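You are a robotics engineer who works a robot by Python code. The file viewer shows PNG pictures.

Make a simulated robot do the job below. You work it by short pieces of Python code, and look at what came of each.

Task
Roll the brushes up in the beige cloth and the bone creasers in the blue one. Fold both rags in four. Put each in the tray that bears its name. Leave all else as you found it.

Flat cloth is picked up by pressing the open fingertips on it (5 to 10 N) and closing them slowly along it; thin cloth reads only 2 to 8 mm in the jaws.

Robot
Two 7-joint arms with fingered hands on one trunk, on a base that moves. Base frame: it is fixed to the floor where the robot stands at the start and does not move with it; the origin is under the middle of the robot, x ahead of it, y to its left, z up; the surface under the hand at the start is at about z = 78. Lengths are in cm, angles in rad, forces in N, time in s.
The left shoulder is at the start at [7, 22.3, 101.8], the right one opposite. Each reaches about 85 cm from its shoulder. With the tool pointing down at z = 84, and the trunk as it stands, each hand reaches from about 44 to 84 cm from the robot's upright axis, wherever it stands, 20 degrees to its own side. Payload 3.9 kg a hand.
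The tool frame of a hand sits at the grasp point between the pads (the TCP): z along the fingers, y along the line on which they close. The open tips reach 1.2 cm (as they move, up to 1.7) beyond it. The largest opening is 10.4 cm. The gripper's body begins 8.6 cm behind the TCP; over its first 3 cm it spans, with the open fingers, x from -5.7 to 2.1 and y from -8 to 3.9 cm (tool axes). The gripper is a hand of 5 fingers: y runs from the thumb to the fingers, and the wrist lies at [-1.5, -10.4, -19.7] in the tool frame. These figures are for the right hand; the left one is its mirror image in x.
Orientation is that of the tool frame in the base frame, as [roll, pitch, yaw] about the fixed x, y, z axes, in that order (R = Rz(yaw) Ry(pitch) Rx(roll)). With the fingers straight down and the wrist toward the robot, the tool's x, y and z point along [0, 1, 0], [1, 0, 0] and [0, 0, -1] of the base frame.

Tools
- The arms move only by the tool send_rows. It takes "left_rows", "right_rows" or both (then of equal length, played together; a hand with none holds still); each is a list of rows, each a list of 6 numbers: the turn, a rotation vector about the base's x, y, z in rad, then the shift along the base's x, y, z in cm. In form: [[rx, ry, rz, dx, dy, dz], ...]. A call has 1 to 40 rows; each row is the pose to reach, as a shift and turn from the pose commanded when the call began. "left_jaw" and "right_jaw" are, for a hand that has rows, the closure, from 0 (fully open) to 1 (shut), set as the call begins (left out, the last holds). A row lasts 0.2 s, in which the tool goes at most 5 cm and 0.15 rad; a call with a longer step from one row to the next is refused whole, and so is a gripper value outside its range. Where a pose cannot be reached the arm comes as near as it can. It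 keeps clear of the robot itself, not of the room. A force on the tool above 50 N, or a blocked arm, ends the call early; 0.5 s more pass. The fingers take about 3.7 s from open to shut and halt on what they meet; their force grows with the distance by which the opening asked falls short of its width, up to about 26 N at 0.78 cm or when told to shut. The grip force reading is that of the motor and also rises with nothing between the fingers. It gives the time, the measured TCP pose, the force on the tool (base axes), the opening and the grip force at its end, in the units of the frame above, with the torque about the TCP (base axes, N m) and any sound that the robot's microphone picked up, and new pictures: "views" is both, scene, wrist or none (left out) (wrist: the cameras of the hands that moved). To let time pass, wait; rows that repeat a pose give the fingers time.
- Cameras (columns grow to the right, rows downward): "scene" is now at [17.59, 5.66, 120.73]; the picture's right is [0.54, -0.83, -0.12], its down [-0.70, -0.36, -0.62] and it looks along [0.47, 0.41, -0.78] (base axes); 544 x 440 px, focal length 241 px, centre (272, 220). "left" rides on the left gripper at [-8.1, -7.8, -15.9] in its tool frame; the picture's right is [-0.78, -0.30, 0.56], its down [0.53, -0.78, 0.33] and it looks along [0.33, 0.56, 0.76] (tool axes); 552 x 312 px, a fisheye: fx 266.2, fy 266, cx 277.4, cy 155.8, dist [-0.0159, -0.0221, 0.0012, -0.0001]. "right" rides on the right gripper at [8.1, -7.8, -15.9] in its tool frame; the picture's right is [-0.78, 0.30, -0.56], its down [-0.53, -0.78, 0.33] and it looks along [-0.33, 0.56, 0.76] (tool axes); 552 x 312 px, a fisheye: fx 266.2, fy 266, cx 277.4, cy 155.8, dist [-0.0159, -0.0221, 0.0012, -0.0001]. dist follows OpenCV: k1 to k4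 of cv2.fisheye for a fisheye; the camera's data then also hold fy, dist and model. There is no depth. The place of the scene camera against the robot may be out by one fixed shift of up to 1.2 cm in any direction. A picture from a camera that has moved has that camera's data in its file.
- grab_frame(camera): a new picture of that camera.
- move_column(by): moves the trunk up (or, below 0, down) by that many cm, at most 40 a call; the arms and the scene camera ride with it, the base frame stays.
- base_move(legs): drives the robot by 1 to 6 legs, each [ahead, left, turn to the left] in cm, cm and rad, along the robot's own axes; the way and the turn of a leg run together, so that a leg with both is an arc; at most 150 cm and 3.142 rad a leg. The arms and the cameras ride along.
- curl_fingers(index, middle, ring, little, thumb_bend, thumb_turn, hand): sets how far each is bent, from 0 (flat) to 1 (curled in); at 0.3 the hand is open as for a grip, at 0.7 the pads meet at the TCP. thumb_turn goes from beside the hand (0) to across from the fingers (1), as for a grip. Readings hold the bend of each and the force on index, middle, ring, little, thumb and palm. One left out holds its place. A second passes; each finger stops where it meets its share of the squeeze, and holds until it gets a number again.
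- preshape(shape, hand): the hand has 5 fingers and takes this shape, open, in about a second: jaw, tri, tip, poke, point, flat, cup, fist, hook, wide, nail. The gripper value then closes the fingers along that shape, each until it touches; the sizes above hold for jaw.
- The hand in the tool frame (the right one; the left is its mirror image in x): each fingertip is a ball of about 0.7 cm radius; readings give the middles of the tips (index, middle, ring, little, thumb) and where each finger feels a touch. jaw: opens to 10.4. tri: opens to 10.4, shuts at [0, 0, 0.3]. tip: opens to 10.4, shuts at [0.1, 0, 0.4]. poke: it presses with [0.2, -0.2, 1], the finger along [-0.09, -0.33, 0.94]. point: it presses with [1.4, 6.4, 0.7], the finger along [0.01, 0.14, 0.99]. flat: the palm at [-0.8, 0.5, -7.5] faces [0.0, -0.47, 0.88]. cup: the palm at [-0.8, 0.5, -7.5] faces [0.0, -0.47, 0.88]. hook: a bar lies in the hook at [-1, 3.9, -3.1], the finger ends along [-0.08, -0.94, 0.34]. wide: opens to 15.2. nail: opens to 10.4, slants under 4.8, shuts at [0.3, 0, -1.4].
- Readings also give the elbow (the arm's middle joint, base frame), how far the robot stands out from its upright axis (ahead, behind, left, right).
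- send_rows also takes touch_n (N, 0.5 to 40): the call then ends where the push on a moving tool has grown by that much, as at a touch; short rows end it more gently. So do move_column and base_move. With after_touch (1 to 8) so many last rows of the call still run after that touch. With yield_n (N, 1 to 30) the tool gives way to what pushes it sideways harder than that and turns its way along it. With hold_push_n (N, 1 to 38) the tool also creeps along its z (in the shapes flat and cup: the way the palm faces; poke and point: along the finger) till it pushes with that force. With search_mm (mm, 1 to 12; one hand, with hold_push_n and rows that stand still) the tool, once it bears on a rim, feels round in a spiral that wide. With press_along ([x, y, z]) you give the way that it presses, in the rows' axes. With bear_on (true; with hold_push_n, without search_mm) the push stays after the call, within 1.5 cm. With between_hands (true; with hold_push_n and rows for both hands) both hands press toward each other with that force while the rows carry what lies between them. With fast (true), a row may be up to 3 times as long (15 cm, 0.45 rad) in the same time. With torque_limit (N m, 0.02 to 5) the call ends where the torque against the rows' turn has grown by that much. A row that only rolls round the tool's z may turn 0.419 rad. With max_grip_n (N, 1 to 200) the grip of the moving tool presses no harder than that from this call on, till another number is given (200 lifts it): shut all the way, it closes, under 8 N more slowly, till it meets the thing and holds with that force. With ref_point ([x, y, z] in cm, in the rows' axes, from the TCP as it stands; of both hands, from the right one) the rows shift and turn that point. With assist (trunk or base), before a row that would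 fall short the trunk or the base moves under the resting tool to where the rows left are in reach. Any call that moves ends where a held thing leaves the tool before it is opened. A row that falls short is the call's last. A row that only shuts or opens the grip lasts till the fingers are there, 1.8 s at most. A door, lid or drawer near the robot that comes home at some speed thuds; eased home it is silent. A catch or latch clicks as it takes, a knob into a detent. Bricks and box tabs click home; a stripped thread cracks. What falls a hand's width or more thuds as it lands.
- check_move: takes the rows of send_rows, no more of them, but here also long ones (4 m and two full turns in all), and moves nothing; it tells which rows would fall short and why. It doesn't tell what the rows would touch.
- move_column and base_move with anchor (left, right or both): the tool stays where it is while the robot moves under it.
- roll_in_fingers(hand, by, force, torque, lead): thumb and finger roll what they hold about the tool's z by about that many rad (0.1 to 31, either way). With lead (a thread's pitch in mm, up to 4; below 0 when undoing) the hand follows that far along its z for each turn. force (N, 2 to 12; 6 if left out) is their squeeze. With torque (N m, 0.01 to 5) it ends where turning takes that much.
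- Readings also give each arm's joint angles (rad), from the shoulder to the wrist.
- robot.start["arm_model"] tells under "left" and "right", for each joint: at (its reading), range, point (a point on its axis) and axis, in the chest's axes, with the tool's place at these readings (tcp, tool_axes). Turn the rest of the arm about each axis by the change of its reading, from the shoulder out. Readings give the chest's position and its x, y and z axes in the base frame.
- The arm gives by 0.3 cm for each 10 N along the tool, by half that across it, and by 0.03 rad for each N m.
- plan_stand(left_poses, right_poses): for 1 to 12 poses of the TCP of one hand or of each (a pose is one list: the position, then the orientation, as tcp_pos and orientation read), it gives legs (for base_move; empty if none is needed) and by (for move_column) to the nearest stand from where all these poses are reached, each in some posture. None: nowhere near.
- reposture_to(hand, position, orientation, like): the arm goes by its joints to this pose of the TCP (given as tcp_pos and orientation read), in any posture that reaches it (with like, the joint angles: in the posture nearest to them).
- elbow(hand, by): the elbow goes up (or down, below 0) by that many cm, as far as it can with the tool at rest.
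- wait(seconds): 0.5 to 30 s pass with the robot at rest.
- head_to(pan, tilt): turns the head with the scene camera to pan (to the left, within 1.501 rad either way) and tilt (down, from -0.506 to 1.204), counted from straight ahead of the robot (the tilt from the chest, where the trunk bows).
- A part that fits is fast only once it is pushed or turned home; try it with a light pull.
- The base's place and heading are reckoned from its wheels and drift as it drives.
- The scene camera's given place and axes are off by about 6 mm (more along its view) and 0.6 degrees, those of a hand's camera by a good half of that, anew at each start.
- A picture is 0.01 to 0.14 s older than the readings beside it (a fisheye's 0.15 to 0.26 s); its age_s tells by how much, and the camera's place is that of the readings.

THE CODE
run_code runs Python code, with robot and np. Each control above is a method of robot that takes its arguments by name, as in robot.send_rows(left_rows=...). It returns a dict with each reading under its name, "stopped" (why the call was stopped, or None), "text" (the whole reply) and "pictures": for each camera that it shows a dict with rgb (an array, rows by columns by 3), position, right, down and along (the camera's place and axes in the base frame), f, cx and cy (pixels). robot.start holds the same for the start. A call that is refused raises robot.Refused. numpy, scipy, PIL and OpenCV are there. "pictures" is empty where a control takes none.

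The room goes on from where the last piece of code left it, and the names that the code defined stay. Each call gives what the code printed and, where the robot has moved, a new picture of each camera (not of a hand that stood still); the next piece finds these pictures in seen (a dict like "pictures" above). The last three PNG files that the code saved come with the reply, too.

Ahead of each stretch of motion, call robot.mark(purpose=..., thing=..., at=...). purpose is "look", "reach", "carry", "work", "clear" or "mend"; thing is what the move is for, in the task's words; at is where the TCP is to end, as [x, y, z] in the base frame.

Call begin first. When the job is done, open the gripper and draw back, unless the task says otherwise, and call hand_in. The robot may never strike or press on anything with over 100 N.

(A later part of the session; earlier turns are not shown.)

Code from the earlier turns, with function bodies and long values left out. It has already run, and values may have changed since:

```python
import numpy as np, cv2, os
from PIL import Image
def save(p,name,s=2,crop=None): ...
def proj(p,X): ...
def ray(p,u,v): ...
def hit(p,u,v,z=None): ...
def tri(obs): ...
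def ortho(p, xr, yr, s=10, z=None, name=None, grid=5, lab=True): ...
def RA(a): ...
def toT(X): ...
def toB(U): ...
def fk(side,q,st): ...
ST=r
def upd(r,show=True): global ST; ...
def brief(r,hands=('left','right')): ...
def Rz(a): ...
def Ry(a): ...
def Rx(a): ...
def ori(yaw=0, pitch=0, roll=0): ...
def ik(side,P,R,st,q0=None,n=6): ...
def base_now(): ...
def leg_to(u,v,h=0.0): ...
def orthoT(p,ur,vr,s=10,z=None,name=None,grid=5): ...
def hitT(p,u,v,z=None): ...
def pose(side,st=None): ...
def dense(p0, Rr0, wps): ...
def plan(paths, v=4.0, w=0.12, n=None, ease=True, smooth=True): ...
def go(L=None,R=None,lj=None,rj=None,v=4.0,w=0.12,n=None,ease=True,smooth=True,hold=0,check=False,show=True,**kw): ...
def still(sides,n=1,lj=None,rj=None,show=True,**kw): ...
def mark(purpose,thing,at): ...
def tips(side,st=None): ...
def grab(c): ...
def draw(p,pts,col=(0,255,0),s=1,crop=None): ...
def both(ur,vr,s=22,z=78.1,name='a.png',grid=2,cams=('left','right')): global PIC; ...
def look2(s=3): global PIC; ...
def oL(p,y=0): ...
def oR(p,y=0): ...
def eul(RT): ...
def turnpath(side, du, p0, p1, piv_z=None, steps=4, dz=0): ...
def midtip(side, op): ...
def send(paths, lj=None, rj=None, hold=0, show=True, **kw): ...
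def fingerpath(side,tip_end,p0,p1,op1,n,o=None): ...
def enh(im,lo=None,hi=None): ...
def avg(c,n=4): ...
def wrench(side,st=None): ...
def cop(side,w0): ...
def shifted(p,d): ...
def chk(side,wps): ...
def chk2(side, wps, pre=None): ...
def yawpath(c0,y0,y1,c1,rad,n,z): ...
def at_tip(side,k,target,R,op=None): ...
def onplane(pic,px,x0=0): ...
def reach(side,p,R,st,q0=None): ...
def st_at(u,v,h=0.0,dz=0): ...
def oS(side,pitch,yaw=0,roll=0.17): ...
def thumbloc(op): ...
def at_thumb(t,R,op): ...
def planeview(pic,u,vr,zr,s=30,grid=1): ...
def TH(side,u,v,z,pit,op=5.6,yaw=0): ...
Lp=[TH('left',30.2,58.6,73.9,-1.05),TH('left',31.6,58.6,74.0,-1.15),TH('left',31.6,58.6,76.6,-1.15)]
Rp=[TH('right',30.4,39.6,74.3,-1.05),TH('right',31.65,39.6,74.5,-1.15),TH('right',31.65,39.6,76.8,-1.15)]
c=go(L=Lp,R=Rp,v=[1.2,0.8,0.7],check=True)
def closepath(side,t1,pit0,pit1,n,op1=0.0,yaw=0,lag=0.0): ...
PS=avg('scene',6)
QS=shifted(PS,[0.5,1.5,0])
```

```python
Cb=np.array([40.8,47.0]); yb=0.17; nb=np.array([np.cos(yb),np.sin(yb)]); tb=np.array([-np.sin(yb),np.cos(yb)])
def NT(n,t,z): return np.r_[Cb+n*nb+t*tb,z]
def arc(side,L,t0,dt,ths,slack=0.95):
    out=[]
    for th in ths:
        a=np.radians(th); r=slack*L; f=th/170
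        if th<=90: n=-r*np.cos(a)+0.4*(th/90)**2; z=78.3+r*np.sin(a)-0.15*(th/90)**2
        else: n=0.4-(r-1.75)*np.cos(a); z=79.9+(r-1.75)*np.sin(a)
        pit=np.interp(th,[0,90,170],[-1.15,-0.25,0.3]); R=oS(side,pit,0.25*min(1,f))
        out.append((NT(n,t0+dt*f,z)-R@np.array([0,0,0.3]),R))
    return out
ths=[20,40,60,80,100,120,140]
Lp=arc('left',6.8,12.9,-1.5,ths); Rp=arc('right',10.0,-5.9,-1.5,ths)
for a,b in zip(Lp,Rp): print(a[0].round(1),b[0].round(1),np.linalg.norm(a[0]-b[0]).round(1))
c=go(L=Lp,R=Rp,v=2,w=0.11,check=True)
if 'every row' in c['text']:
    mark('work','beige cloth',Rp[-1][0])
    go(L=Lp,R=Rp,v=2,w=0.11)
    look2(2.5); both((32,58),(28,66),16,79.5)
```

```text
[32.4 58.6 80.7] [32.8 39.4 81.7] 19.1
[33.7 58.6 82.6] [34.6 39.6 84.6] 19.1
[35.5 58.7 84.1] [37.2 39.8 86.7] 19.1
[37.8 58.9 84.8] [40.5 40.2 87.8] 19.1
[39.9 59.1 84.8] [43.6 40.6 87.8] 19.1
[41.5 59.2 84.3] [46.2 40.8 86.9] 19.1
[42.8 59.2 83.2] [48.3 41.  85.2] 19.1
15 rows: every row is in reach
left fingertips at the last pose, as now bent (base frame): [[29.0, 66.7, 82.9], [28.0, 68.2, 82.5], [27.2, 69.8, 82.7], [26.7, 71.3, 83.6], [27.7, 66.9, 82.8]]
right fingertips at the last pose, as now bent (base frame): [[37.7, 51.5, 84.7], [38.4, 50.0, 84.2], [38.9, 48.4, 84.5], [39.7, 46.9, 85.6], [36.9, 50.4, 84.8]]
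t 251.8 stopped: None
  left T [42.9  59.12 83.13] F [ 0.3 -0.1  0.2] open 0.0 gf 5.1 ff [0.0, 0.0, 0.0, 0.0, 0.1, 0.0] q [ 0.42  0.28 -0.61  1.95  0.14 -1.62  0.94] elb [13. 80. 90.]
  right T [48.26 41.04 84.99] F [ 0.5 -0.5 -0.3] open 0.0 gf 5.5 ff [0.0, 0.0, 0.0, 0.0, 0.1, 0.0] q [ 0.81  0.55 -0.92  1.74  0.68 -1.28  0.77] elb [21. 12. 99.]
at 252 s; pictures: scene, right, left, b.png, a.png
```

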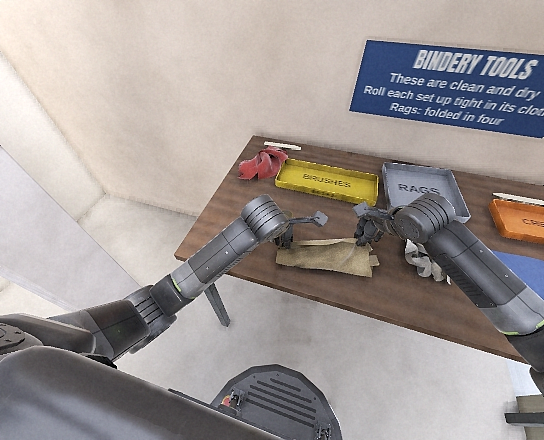

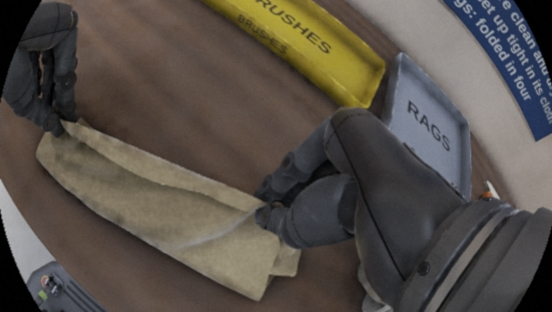

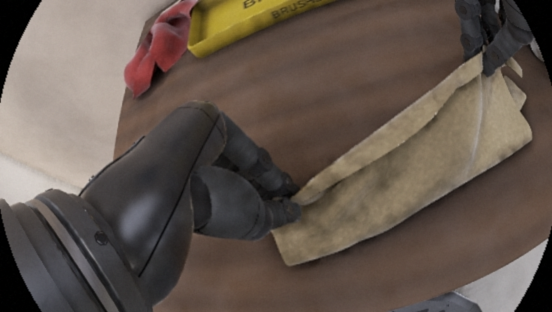

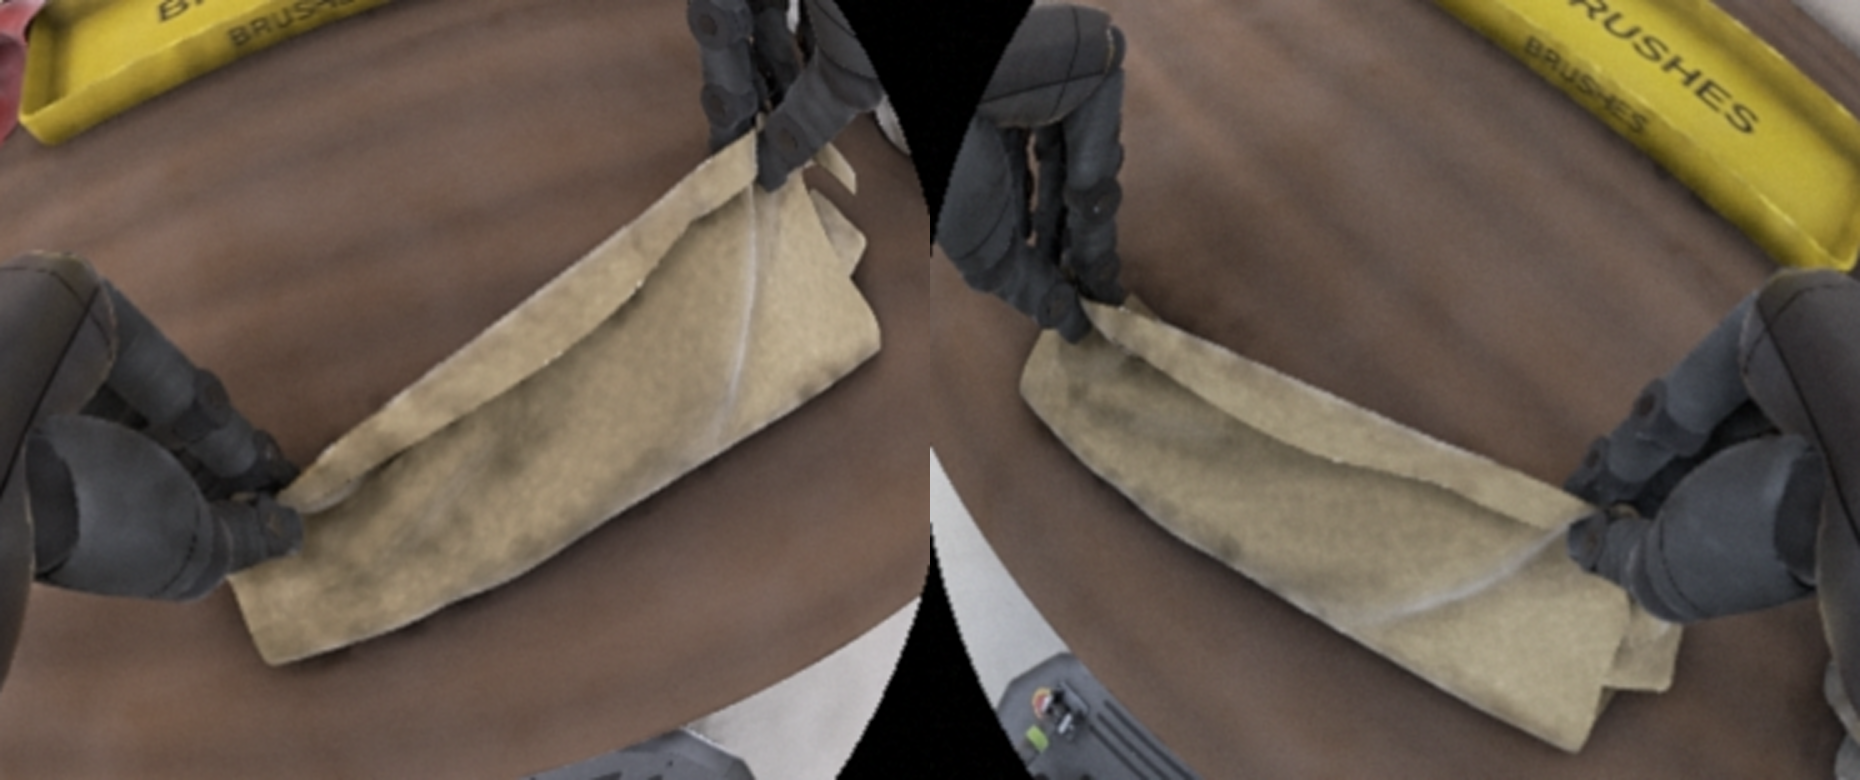

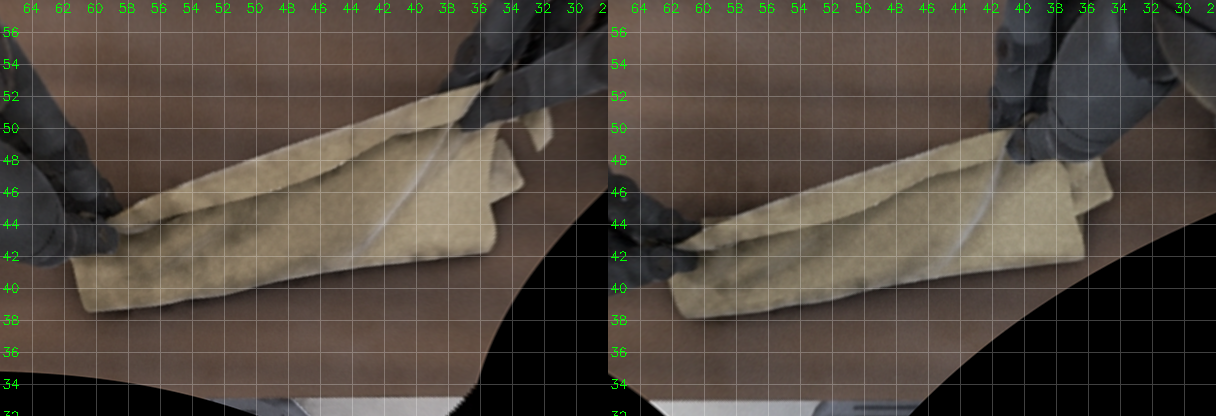

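```python
RLe=oS('left',0.0,0.27);RRe=oS('right',0.0,0.27)
off=np.array([0,0,0.3])
Lp=[(NT(4.7,11.5,82.0)+off,RLe),(NT(5.0,11.4,81.0)+off,RLe)]
Rp=[(NT(7.6,-7.3,82.6)+off,RRe),(NT(7.9,-7.4,80.0)+off,RRe)]
go(L=Lp,R=Rp,v=1.3)
look2(2.5); both((32,58),(28,66),16,79.5)
print(tips('left').round(2));print(tips('right').round(2))
```

```text
t 253.4 stopped: None
  left T [43.81 59.1  81.37] F [ 0.2 -0.   0.6] open 0.0 gf 5.1 ff [0.1, 0.0, 0.1, 0.0, 0.0, 0.1] q [ 0.38  0.28 -0.66  1.92 -0.   -1.53  1.02] elb [12. 80. 90.]
  right T [49.83 41.02 80.32] F [-0.  -0.5 -0.1] open 0.0 gf 5.2 ff [0.0, 0.1, 0.0, 0.1, 0.1, 0.0] q [ 0.74  0.54 -0.95  1.64  0.63 -1.05  0.66] elb [19. 13. 98.]
[[44.22 58.37 81.07]
 [43.53 60.08 80.82]
 [43.05 61.83 80.89]
 [42.71 63.3  81.84]
 [43.04 58.76 81.  ]]
[[49.76 41.67 79.99]
 [50.22 40.02 79.64]
 [50.58 38.38 79.74]
 [50.98 36.76 80.89]
 [49.05 40.69 80.  ]]
at 254 s; pictures: scene, right, left, b.png, a.png
```

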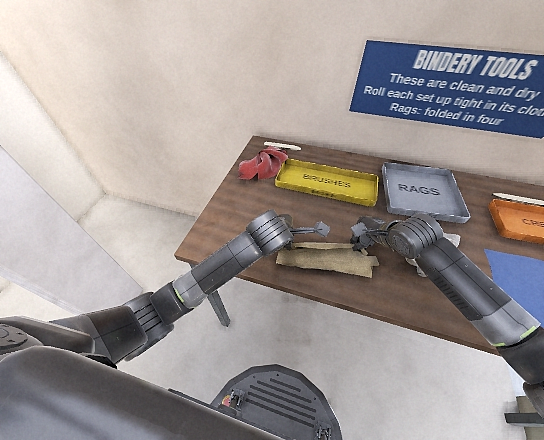

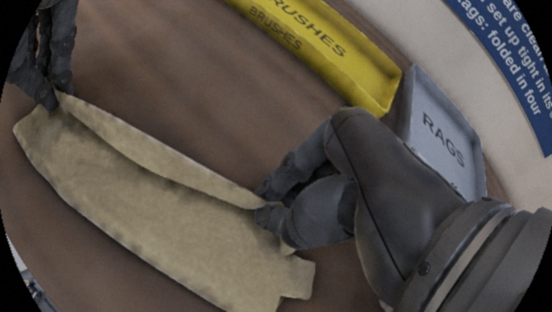

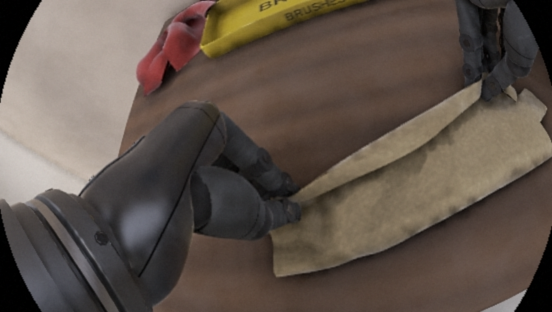

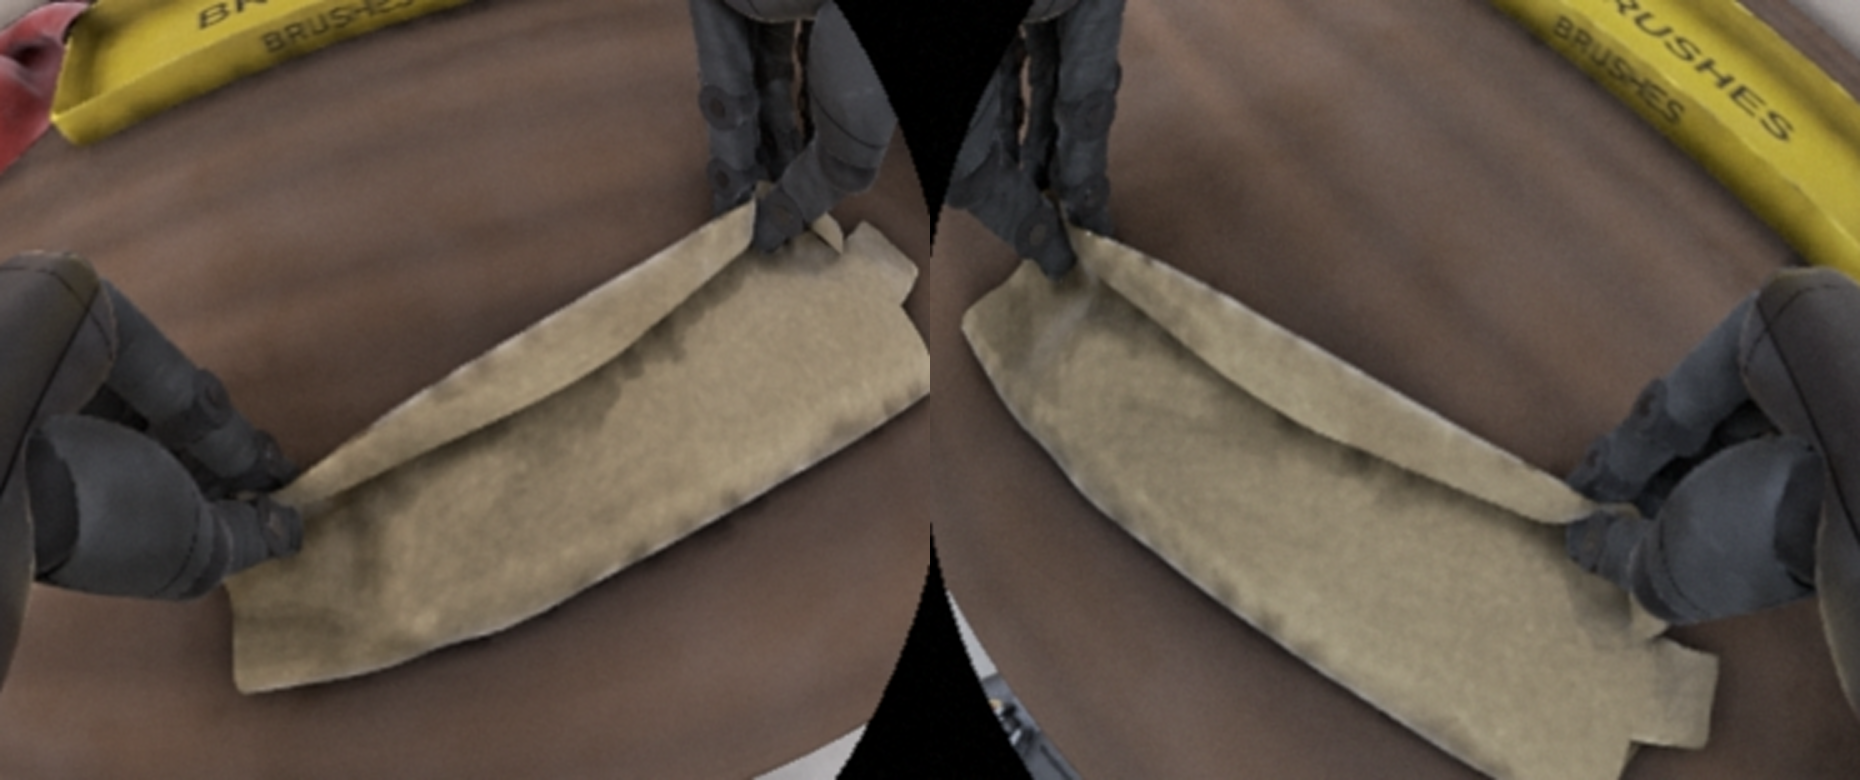

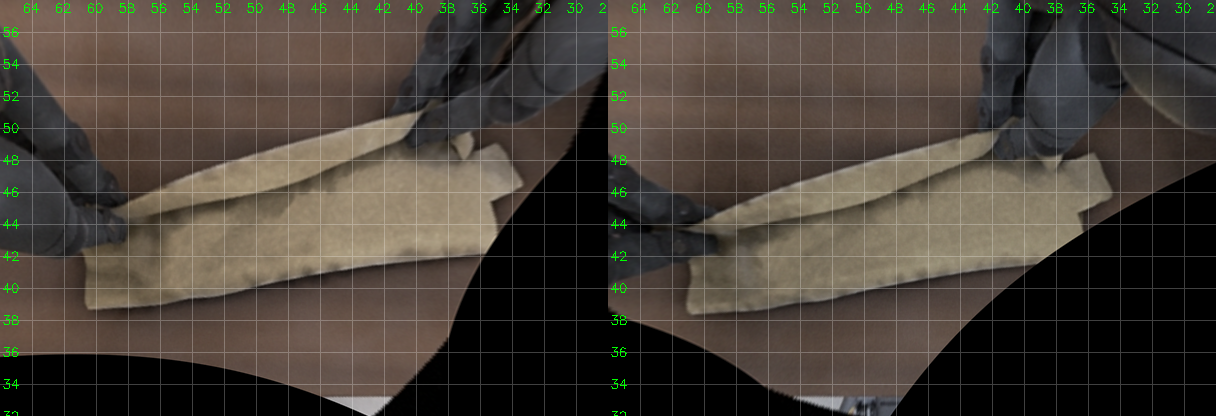

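```python
def thumbpath(side,pts,op1,pit,yaw,lag=0.15):
    op0=ST[side+'_opening']; out=[]
    for k,t in enumerate(pts,1):
        op=min(op1,op0+2.8*max(0,0.2*k-lag)); R=oS(side,pit[k-1],yaw); out.append((at_thumb(t,R,op),R))
    return out
pit=np.linspace(-0.02,-0.2,9)
ptsL=[NT(n,11.3,z) for n,z in ((4.2,81),(4.2,81),(4.4,80.9),(4.9,80.7),(5.5,80.4),(6.1,80.0),(6.7,79.6),(7.3,79.4),(7.8,79.3))]
ptsR=[NT(n,-7.6,z) for n,z in ((7.1,80),(7.1,80),(7.3,79.8),(7.8,79.6),(8.4,79.4),(9.0,79.3),(9.6,79.2),(10.2,79.2),(10.7,79.2))]
send({'left':thumbpath('left',ptsL,2.9,pit,0.27),'right':thumbpath('right',ptsR,2.9,pit,0.27)},lj=0.72,rj=0.72)
print(tips('left').round(2));print(tips('right').round(2))
look2(2.5); both((32,58),(28,66),16,79.5)
```

```text
t 256.3 stopped: None
  left T [48.56 60.05 79.98] F [-0.2  0.   0.4] open 2.77 gf 0.0 ff [0.0, 0.0, 0.0, 0.0, 0.0, 0.0] q [ 0.37  0.29 -0.7   1.8  -0.18 -1.27  1.07] elb [12. 81. 90.]
  right T [54.71 41.82 79.93] F [ 0.7 -0.4 -0.4] open 2.84 gf 0.0 ff [0.0, 0.0, 0.0, 0.1, 0.1, 0.1] q [ 0.72  0.5  -0.94  1.52  0.5  -0.8   0.66] elb [19. 14. 97.]
[[50.84 60.02 80.13]
 [50.47 61.7  79.87]
 [50.06 63.34 79.9 ]
 [49.56 64.94 80.84]
 [46.44 59.49 79.27]]
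[[56.64 43.   80.06]
 [57.17 41.41 79.84]
 [57.74 39.79 79.84]
 [58.03 38.14 81.12]
 [52.6  41.28 79.17]]
at 256 s; pictures: scene, right, left, b.png, a.png
```

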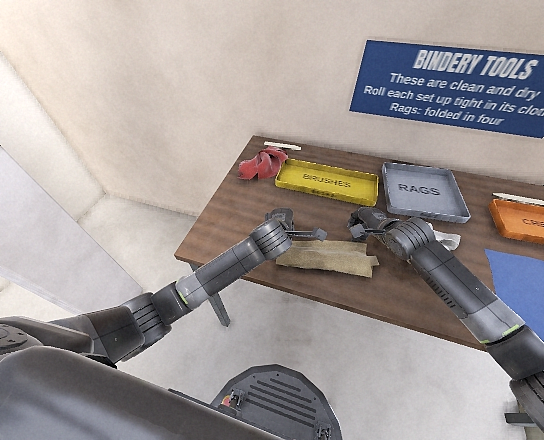

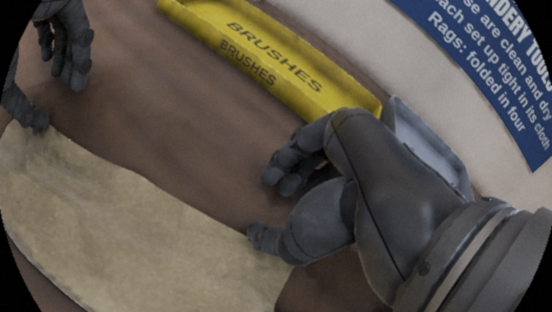

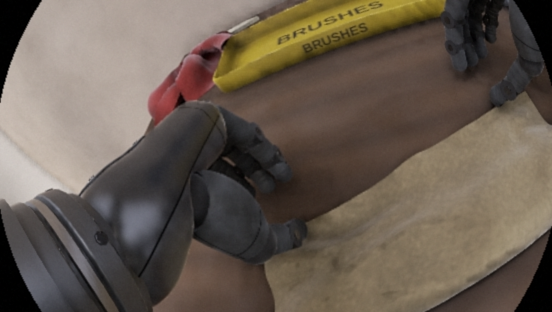

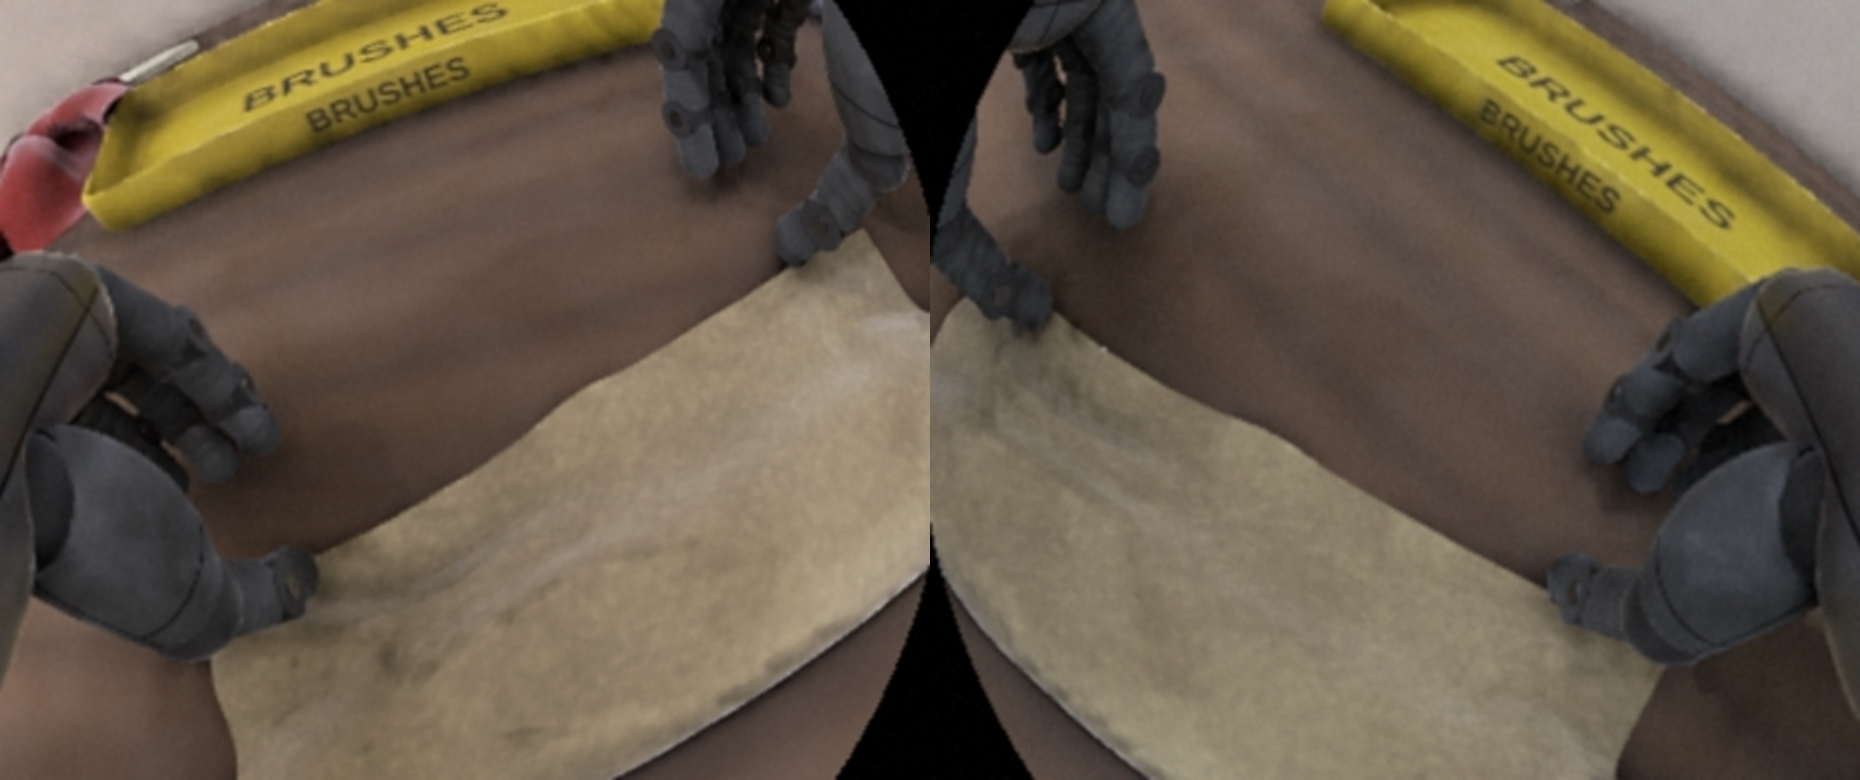

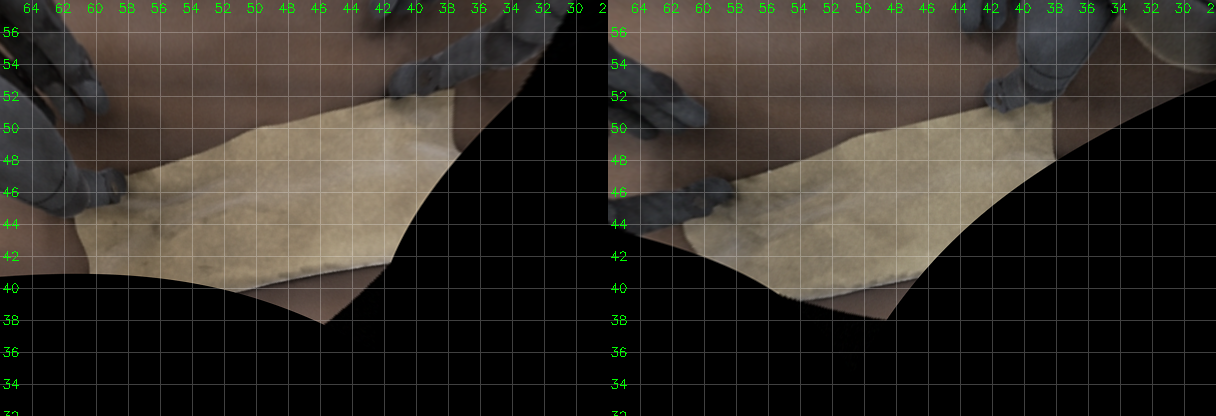

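```python
pl,Rl=pose('left'); pr,Rr_=pose('right')
G=NT(2.55,0.6,82.2); RG=ori(0.17,0,0.03)
mark('reach','roll of brushes',G-[0,0,3])
go(L=[(pl+[0.3,0.3,3],Rl),(np.array([49,67,87.]),ori(-0.2,0,-0.1)),(np.array([49,69,88.]),ori(-0.4,0,-0.05))],R=[(pr+[0,0,3],Rr_),(G+[2.5,-1.5,2],RG),(G,RG)],rj=0.435,v=[2.5,4,2.5])
print(tips('right').round(2))
look2(2.5); both((32,58),(28,66),16,79.3)
```

```text
t 259.4 stopped: None
  left T [48.94 68.97 87.96] F [ 0.1 -0.3  0. ] open 2.77 gf 0.1 ff [0.0, 0.0, 0.1, 0.0, 0.0, 0.0] q [ 0.64  0.63 -0.56  1.8   0.77 -1.31  0.25] elb [16. 91. 98.]
  right T [43.24 48.11 82.2 ] F [ 0.4 -0.7  0. ] open 5.81 gf 0.2 ff [0.1, 0.0, 0.1, 0.0, 0.1, 0.0] q [ 0.7   0.37 -1.06  1.86  0.27 -1.44  0.96] elb [20. 18. 95.]
[[46.75 49.32 81.85]
 [46.95 47.69 81.85]
 [47.38 45.95 82.14]
 [47.78 44.49 83.25]
 [39.57 47.37 81.89]]
at 259 s; pictures: scene, right, left, b.png, a.png
```

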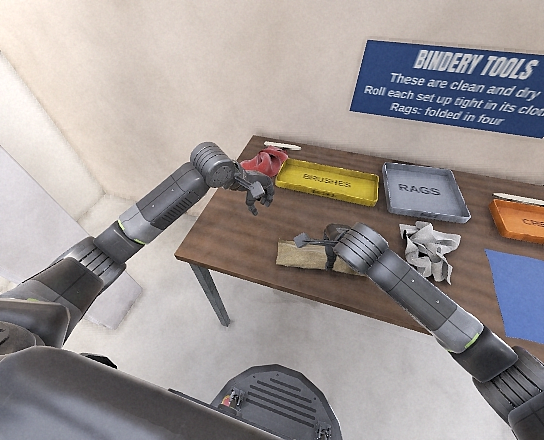

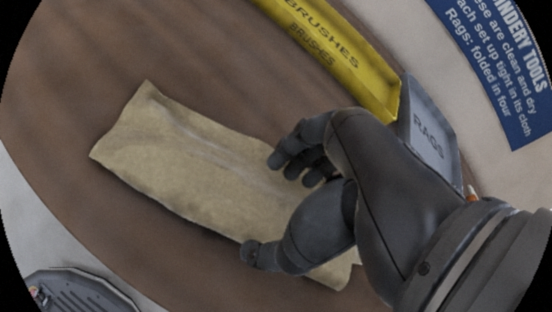

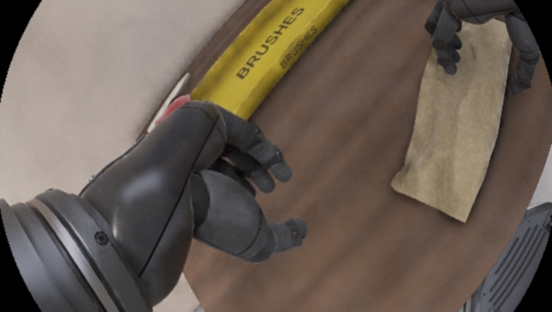

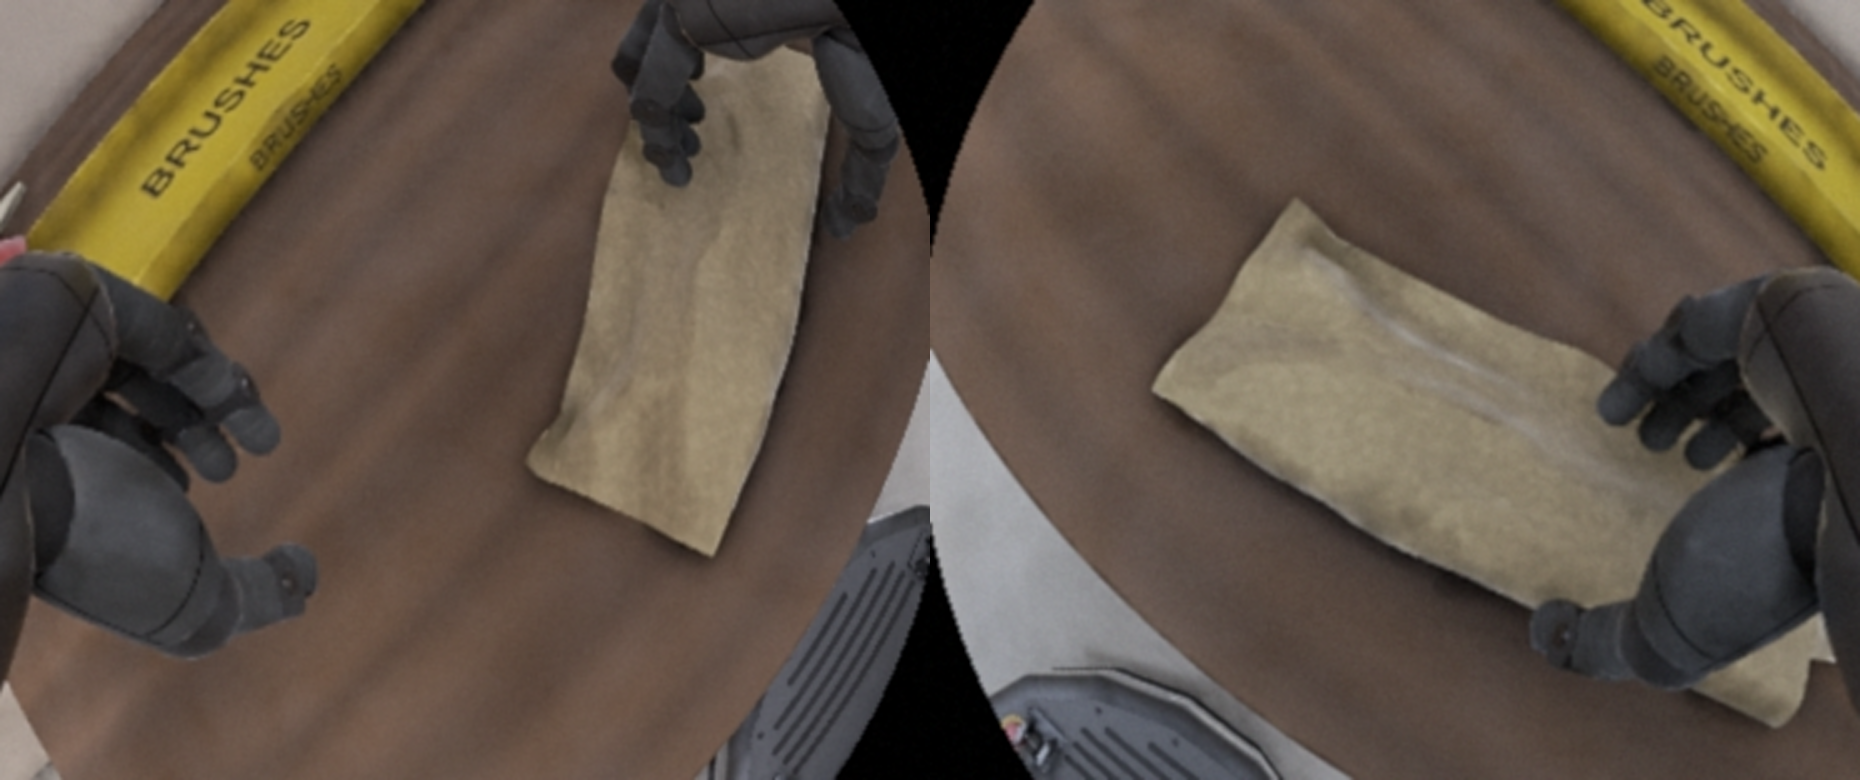

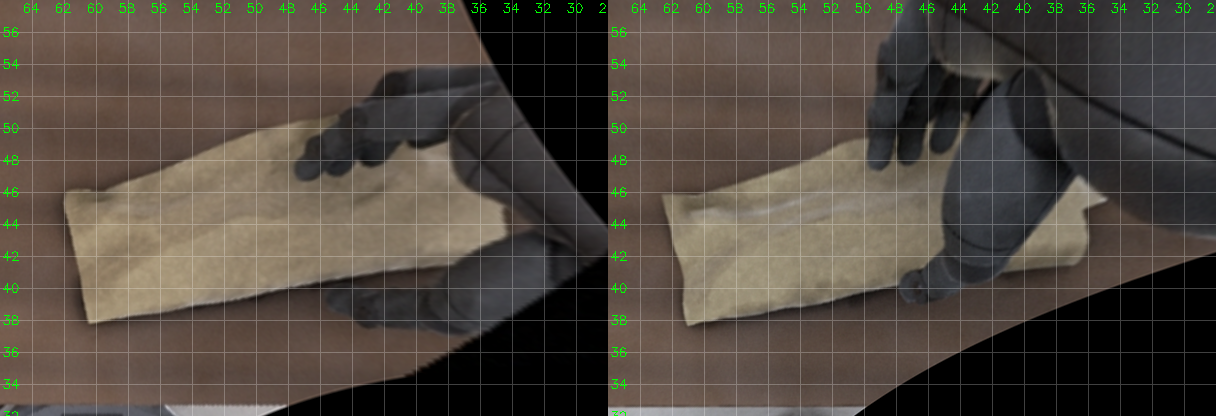

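```python
G2=np.array([43.05,48.1,79.15])
go(R=[(G2+[0,0,1.5],RG),(G2,RG)],v=[1.0,0.5],touch_n=3)
print(tips('right').round(2))
still(['right'],6,rj=0.8,max_grip_n=7)
print(tips('right').round(2))
look2(2.5); both((32,58),(28,66),16,79.3)
```

```text
t 261.1 stopped: None
  right T [43.06 48.08 79.21] F [0.3 0.  1.6] open 5.81 gf 0.1 ff [0.0, 0.1, 0.0, 0.0, 0.0, 0.0] q [ 0.66  0.37 -1.08  1.81  0.22 -1.37  0.97] elb [19. 18. 94.]
[[46.57 49.29 78.87]
 [46.77 47.66 78.87]
 [47.2  45.92 79.16]
 [47.6  44.46 80.27]
 [39.39 47.34 78.9 ]]
t 263.1 stopped: None
  right T [43.01 48.09 79.25] F [ 0.1 -0.4  2.3] open 4.03 gf 7.1 ff [0.0, 0.0, 0.1, 0.1, 5.8, 0.0] q [ 0.66  0.37 -1.08  1.81  0.22 -1.37  0.97] elb [19. 18. 94.]
[[45.46 49.11 78.9 ]
 [45.78 47.42 78.84]
 [45.93 45.76 79.19]
 [45.89 44.12 80.38]
 [39.93 47.67 78.95]]
at 263 s; pictures: scene, right, b.png, a.png
```

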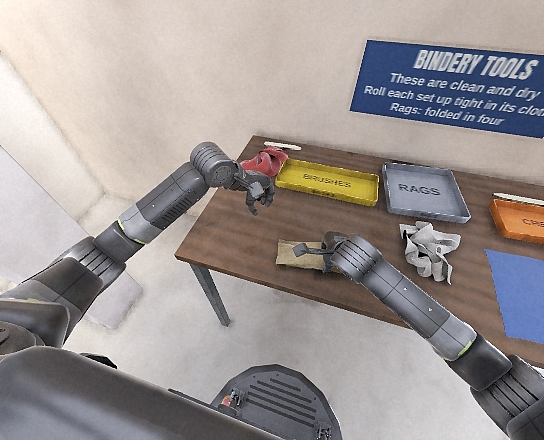

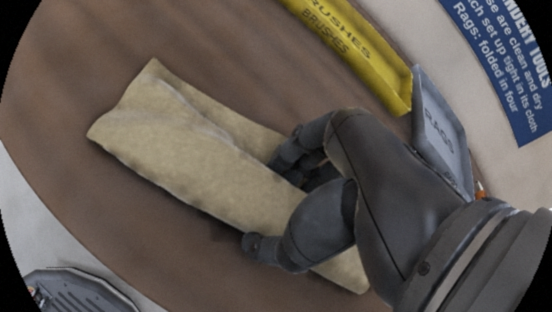

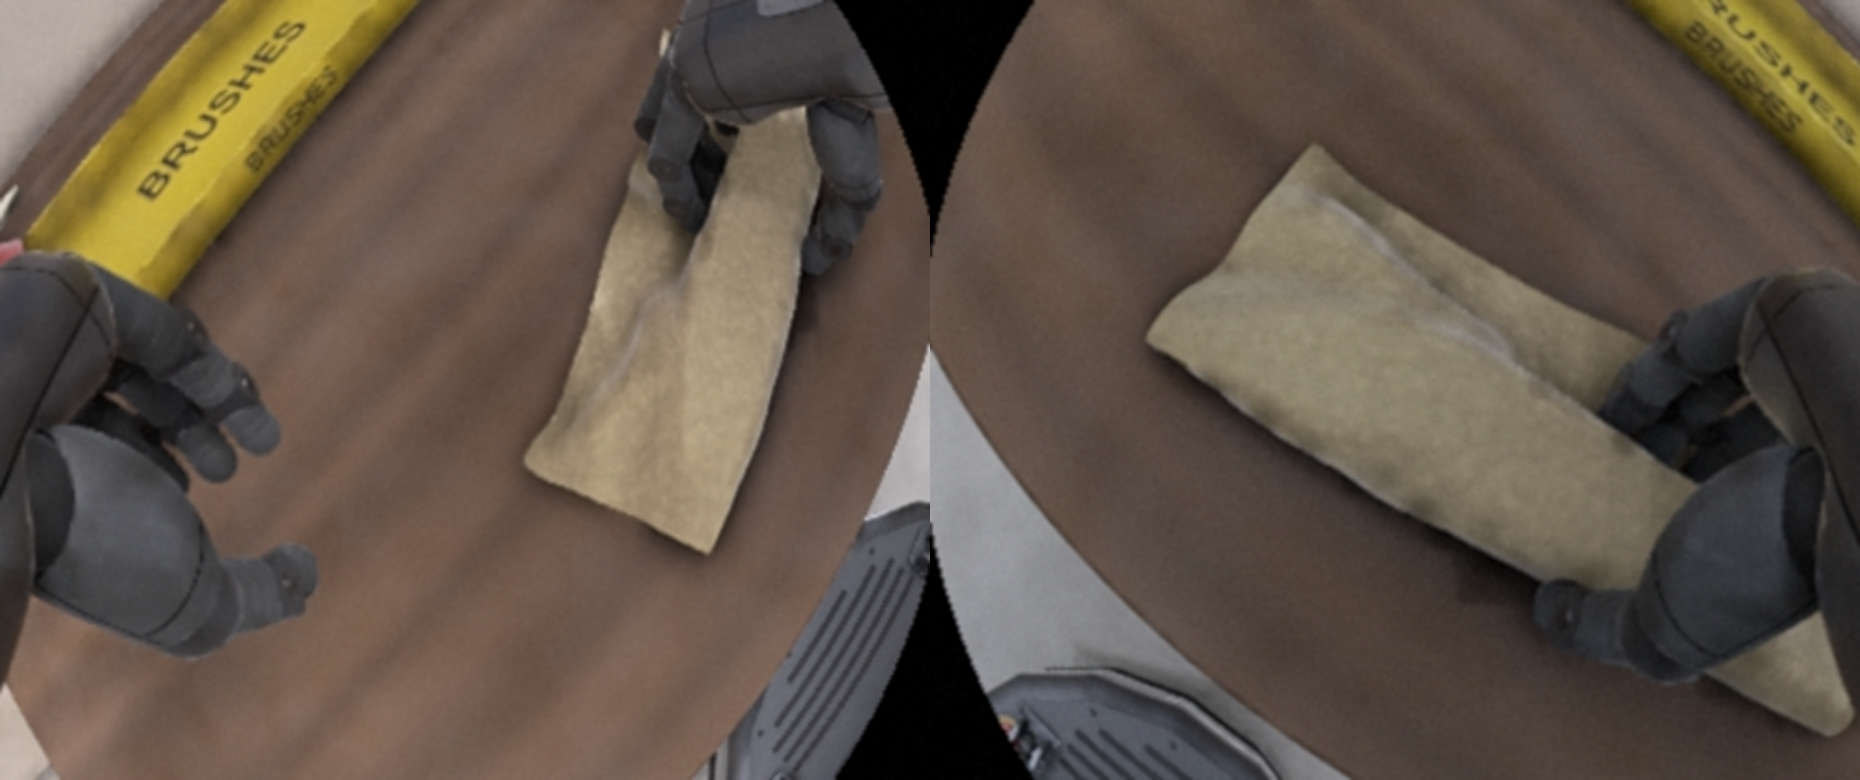

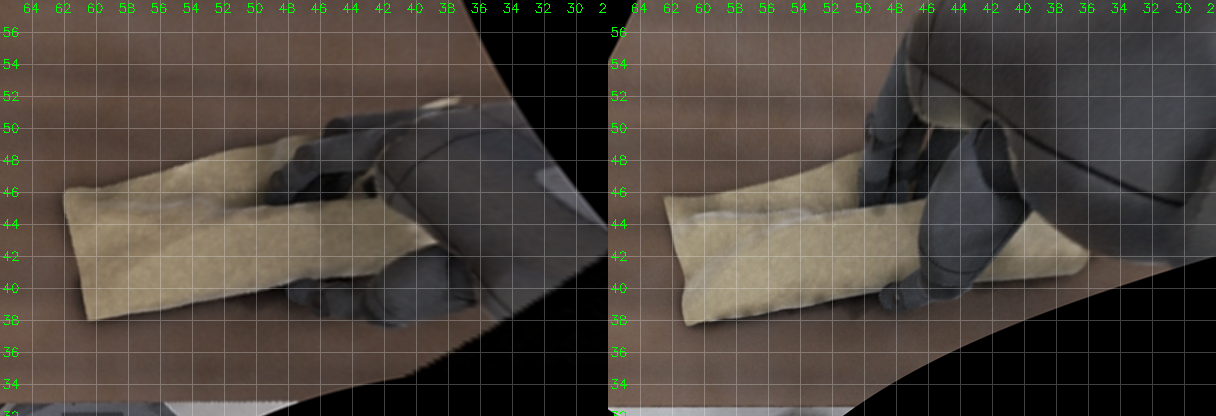

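```python
mark('carry','roll of brushes',(76,54,79.6))
pr,Rr_=pose('right')
go(R=[(pr+[0.3,0,1.2],Rr_),(pr+[1.5,0,3.5],Rr_)],v=[0.5,0.9])
print(tips('right').round(2))
look2(2.5)
p=avg('scene',4); save(p,'s.png',6,(250,200,410,320))
```

```text
t 264.9 stopped: None
  right T [44.53 48.1  82.68] F [ 0.5 -0.2 -1.3] open 3.99 gf 7.0 ff [0.0, 0.1, 0.0, 0.0, 7.0, 0.1] q [ 0.73  0.36 -1.05  1.82  0.29 -1.43  0.95] elb [21. 18. 96.]
[[46.98 49.11 82.33]
 [47.3  47.42 82.27]
 [47.45 45.76 82.61]
 [47.41 44.13 83.8 ]
 [41.45 47.68 82.38]]
at 265 s; pictures: scene, right, b.png, s.png
```

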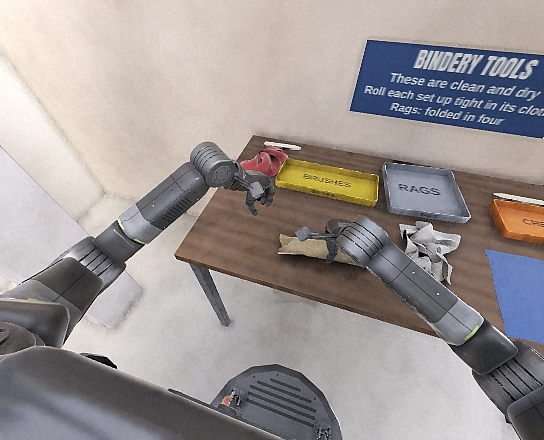

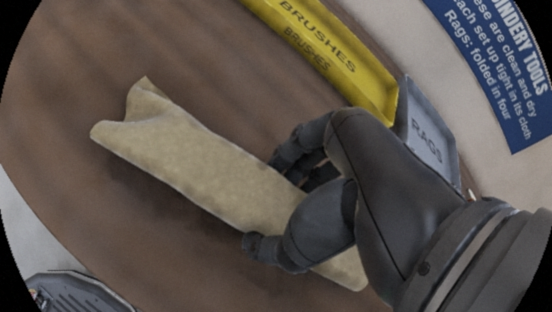

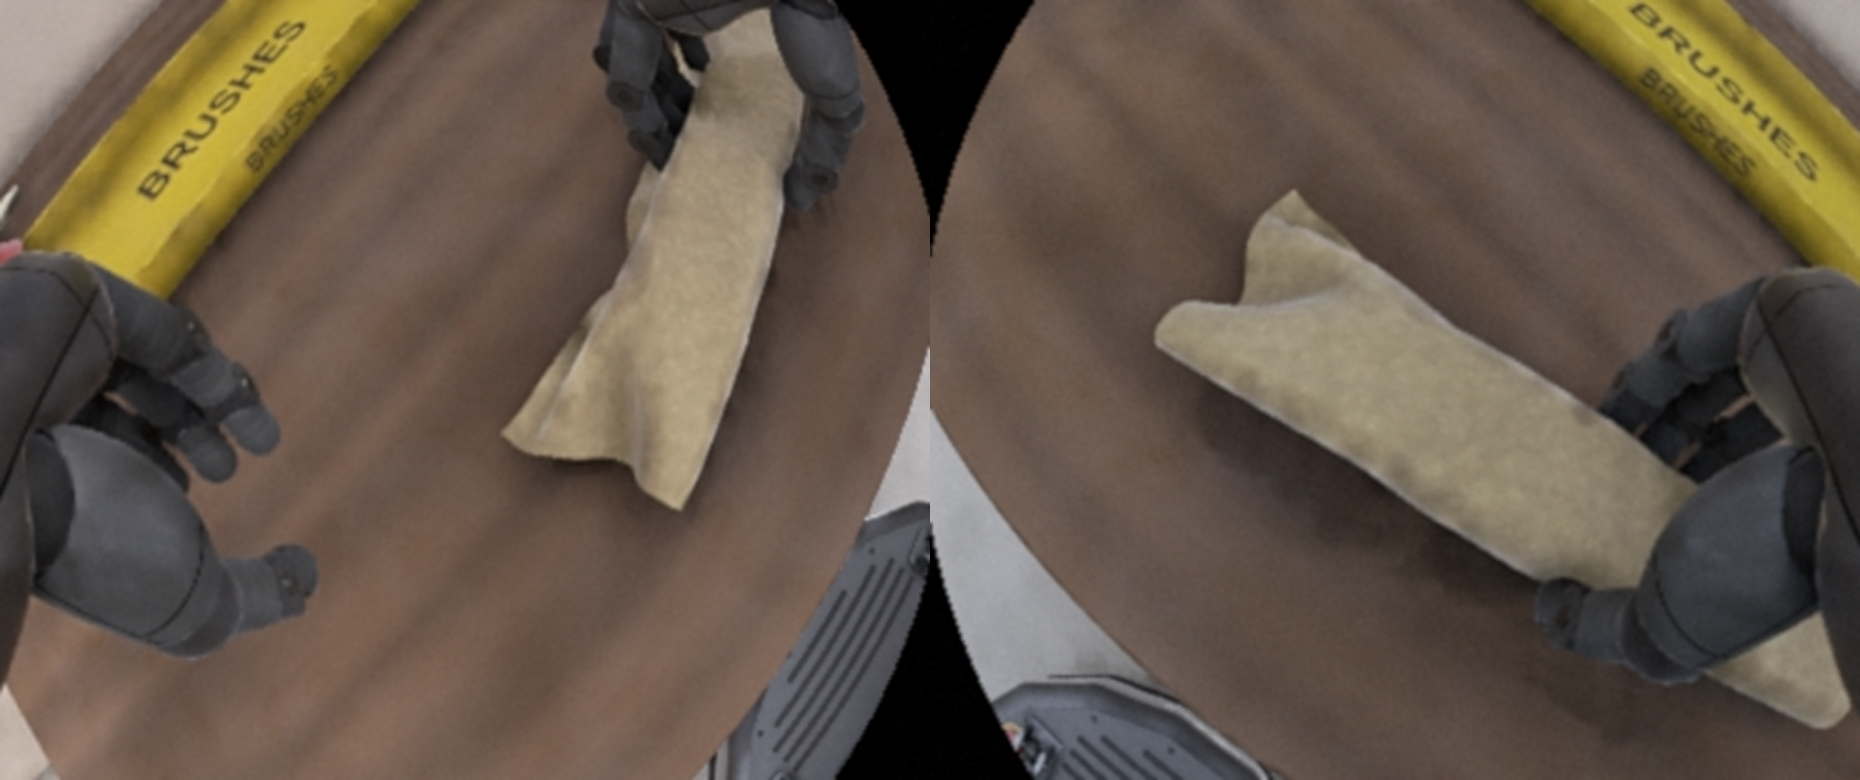

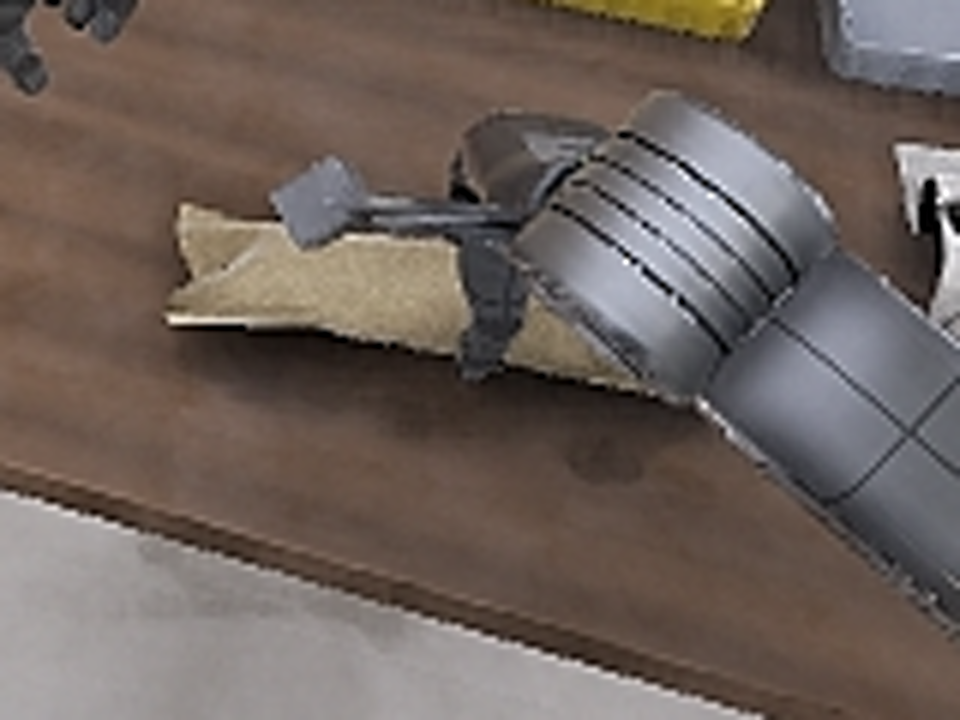

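```python
for bu,bv,dz in ((10,56,0),(13,58,0),(13,58,-8),(13,58,-15),(16,58,-10)):
    st=st_at(bu,bv,dz=dz); print(bu,bv,dz)
    print('  R',reach('right',(77,53,79.7),ori(0,0.12,0.03),st))
    print('  L',reach('left',(94,75,79.5),ori(0,-0.1,0),st))
print(robot.plan_stand(right_poses=[list(toB(np.array([77,53,79.7])))+list(eul(ori(0,0.12,0.03)))],left_poses=[list(toB(np.array([94,75,79.5])))+list(eul(ori(0,-0.1,0)))])['text'])
PS=avg('scene',6);QS=shifted(PS,[0.5,1.5,0]);PR=avg('right',4);PL=avg('left',4)
Image.fromarray(np.vstack([orthoT(QS,(62,102),(28,92),16,z=81.3,grid=2),orthoT(PR,(62,90),(28,92),16,z=81.3,grid=2)])).save('a.png')
```

```text
10 56 0
  R (np.float64(0.02), array([ 1.23, -0.09, -1.29,  0.41,  0.85, -0.89,  0.63]), np.float64(0.32), array([ 42.,  39., 108.]))
  L (np.float64(9.15), array([ 1.23,  0.  , -0.56,  0.13,  0.41, -0.46,  0.16]), np.float64(0.09), array([ 43.,  77., 109.]))
13 58 0
  R (np.float64(0.0), array([ 1.16,  0.13, -1.29,  0.83,  0.75, -1.02,  0.81]), np.float64(0.53), array([ 45.,  34., 106.]))
  L (np.float64(6.58), array([ 1.22, -0.03, -0.46,  0.13,  0.29, -0.49,  0.19]), np.float64(0.09), array([ 46.,  79., 109.]))
13 58 -8
  R (np.float64(0.0), array([ 1.31,  0.2 , -1.36,  1.  ,  0.88, -1.16,  0.87]), np.float64(0.6), array([ 46.,  31., 102.]))
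  L (np.float64(4.66), array([ 1.33, -0.04, -0.35,  0.13,  0.23, -0.62,  0.14]), np.float64(0.09), array([ 47.,  78., 104.]))
13 58 -15
  R (np.float64(0.0), array([ 1.46,  0.23, -1.42,  1.06,  1.02, -1.23,  0.89]), np.float64(0.63), array([ 47.,  30., 100.]))
  L (np.float64(3.71), array([ 1.44, -0.04, -0.31,  0.13,  0.22, -0.73,  0.12]), np.float64(0.1), array([ 47.,  78., 101.]))
16 58 -10
  R (np.float64(0.0), array([ 1.35,  0.29, -1.42,  1.21,  0.91, -1.22,  1.  ]), np.float64(0.69), array([ 49.,  28., 101.]))
  L (np.float64(1.7), array([ 1.36, -0.04, -0.39,  0.13,  0.28, -0.69,  0.14]), np.float64(0.1), array([ 50.,  78., 103.]))
legs: [[30.0, 0.0, 0.0]]
by: -10.0
at 265 s; pictures: scene, a.png
```

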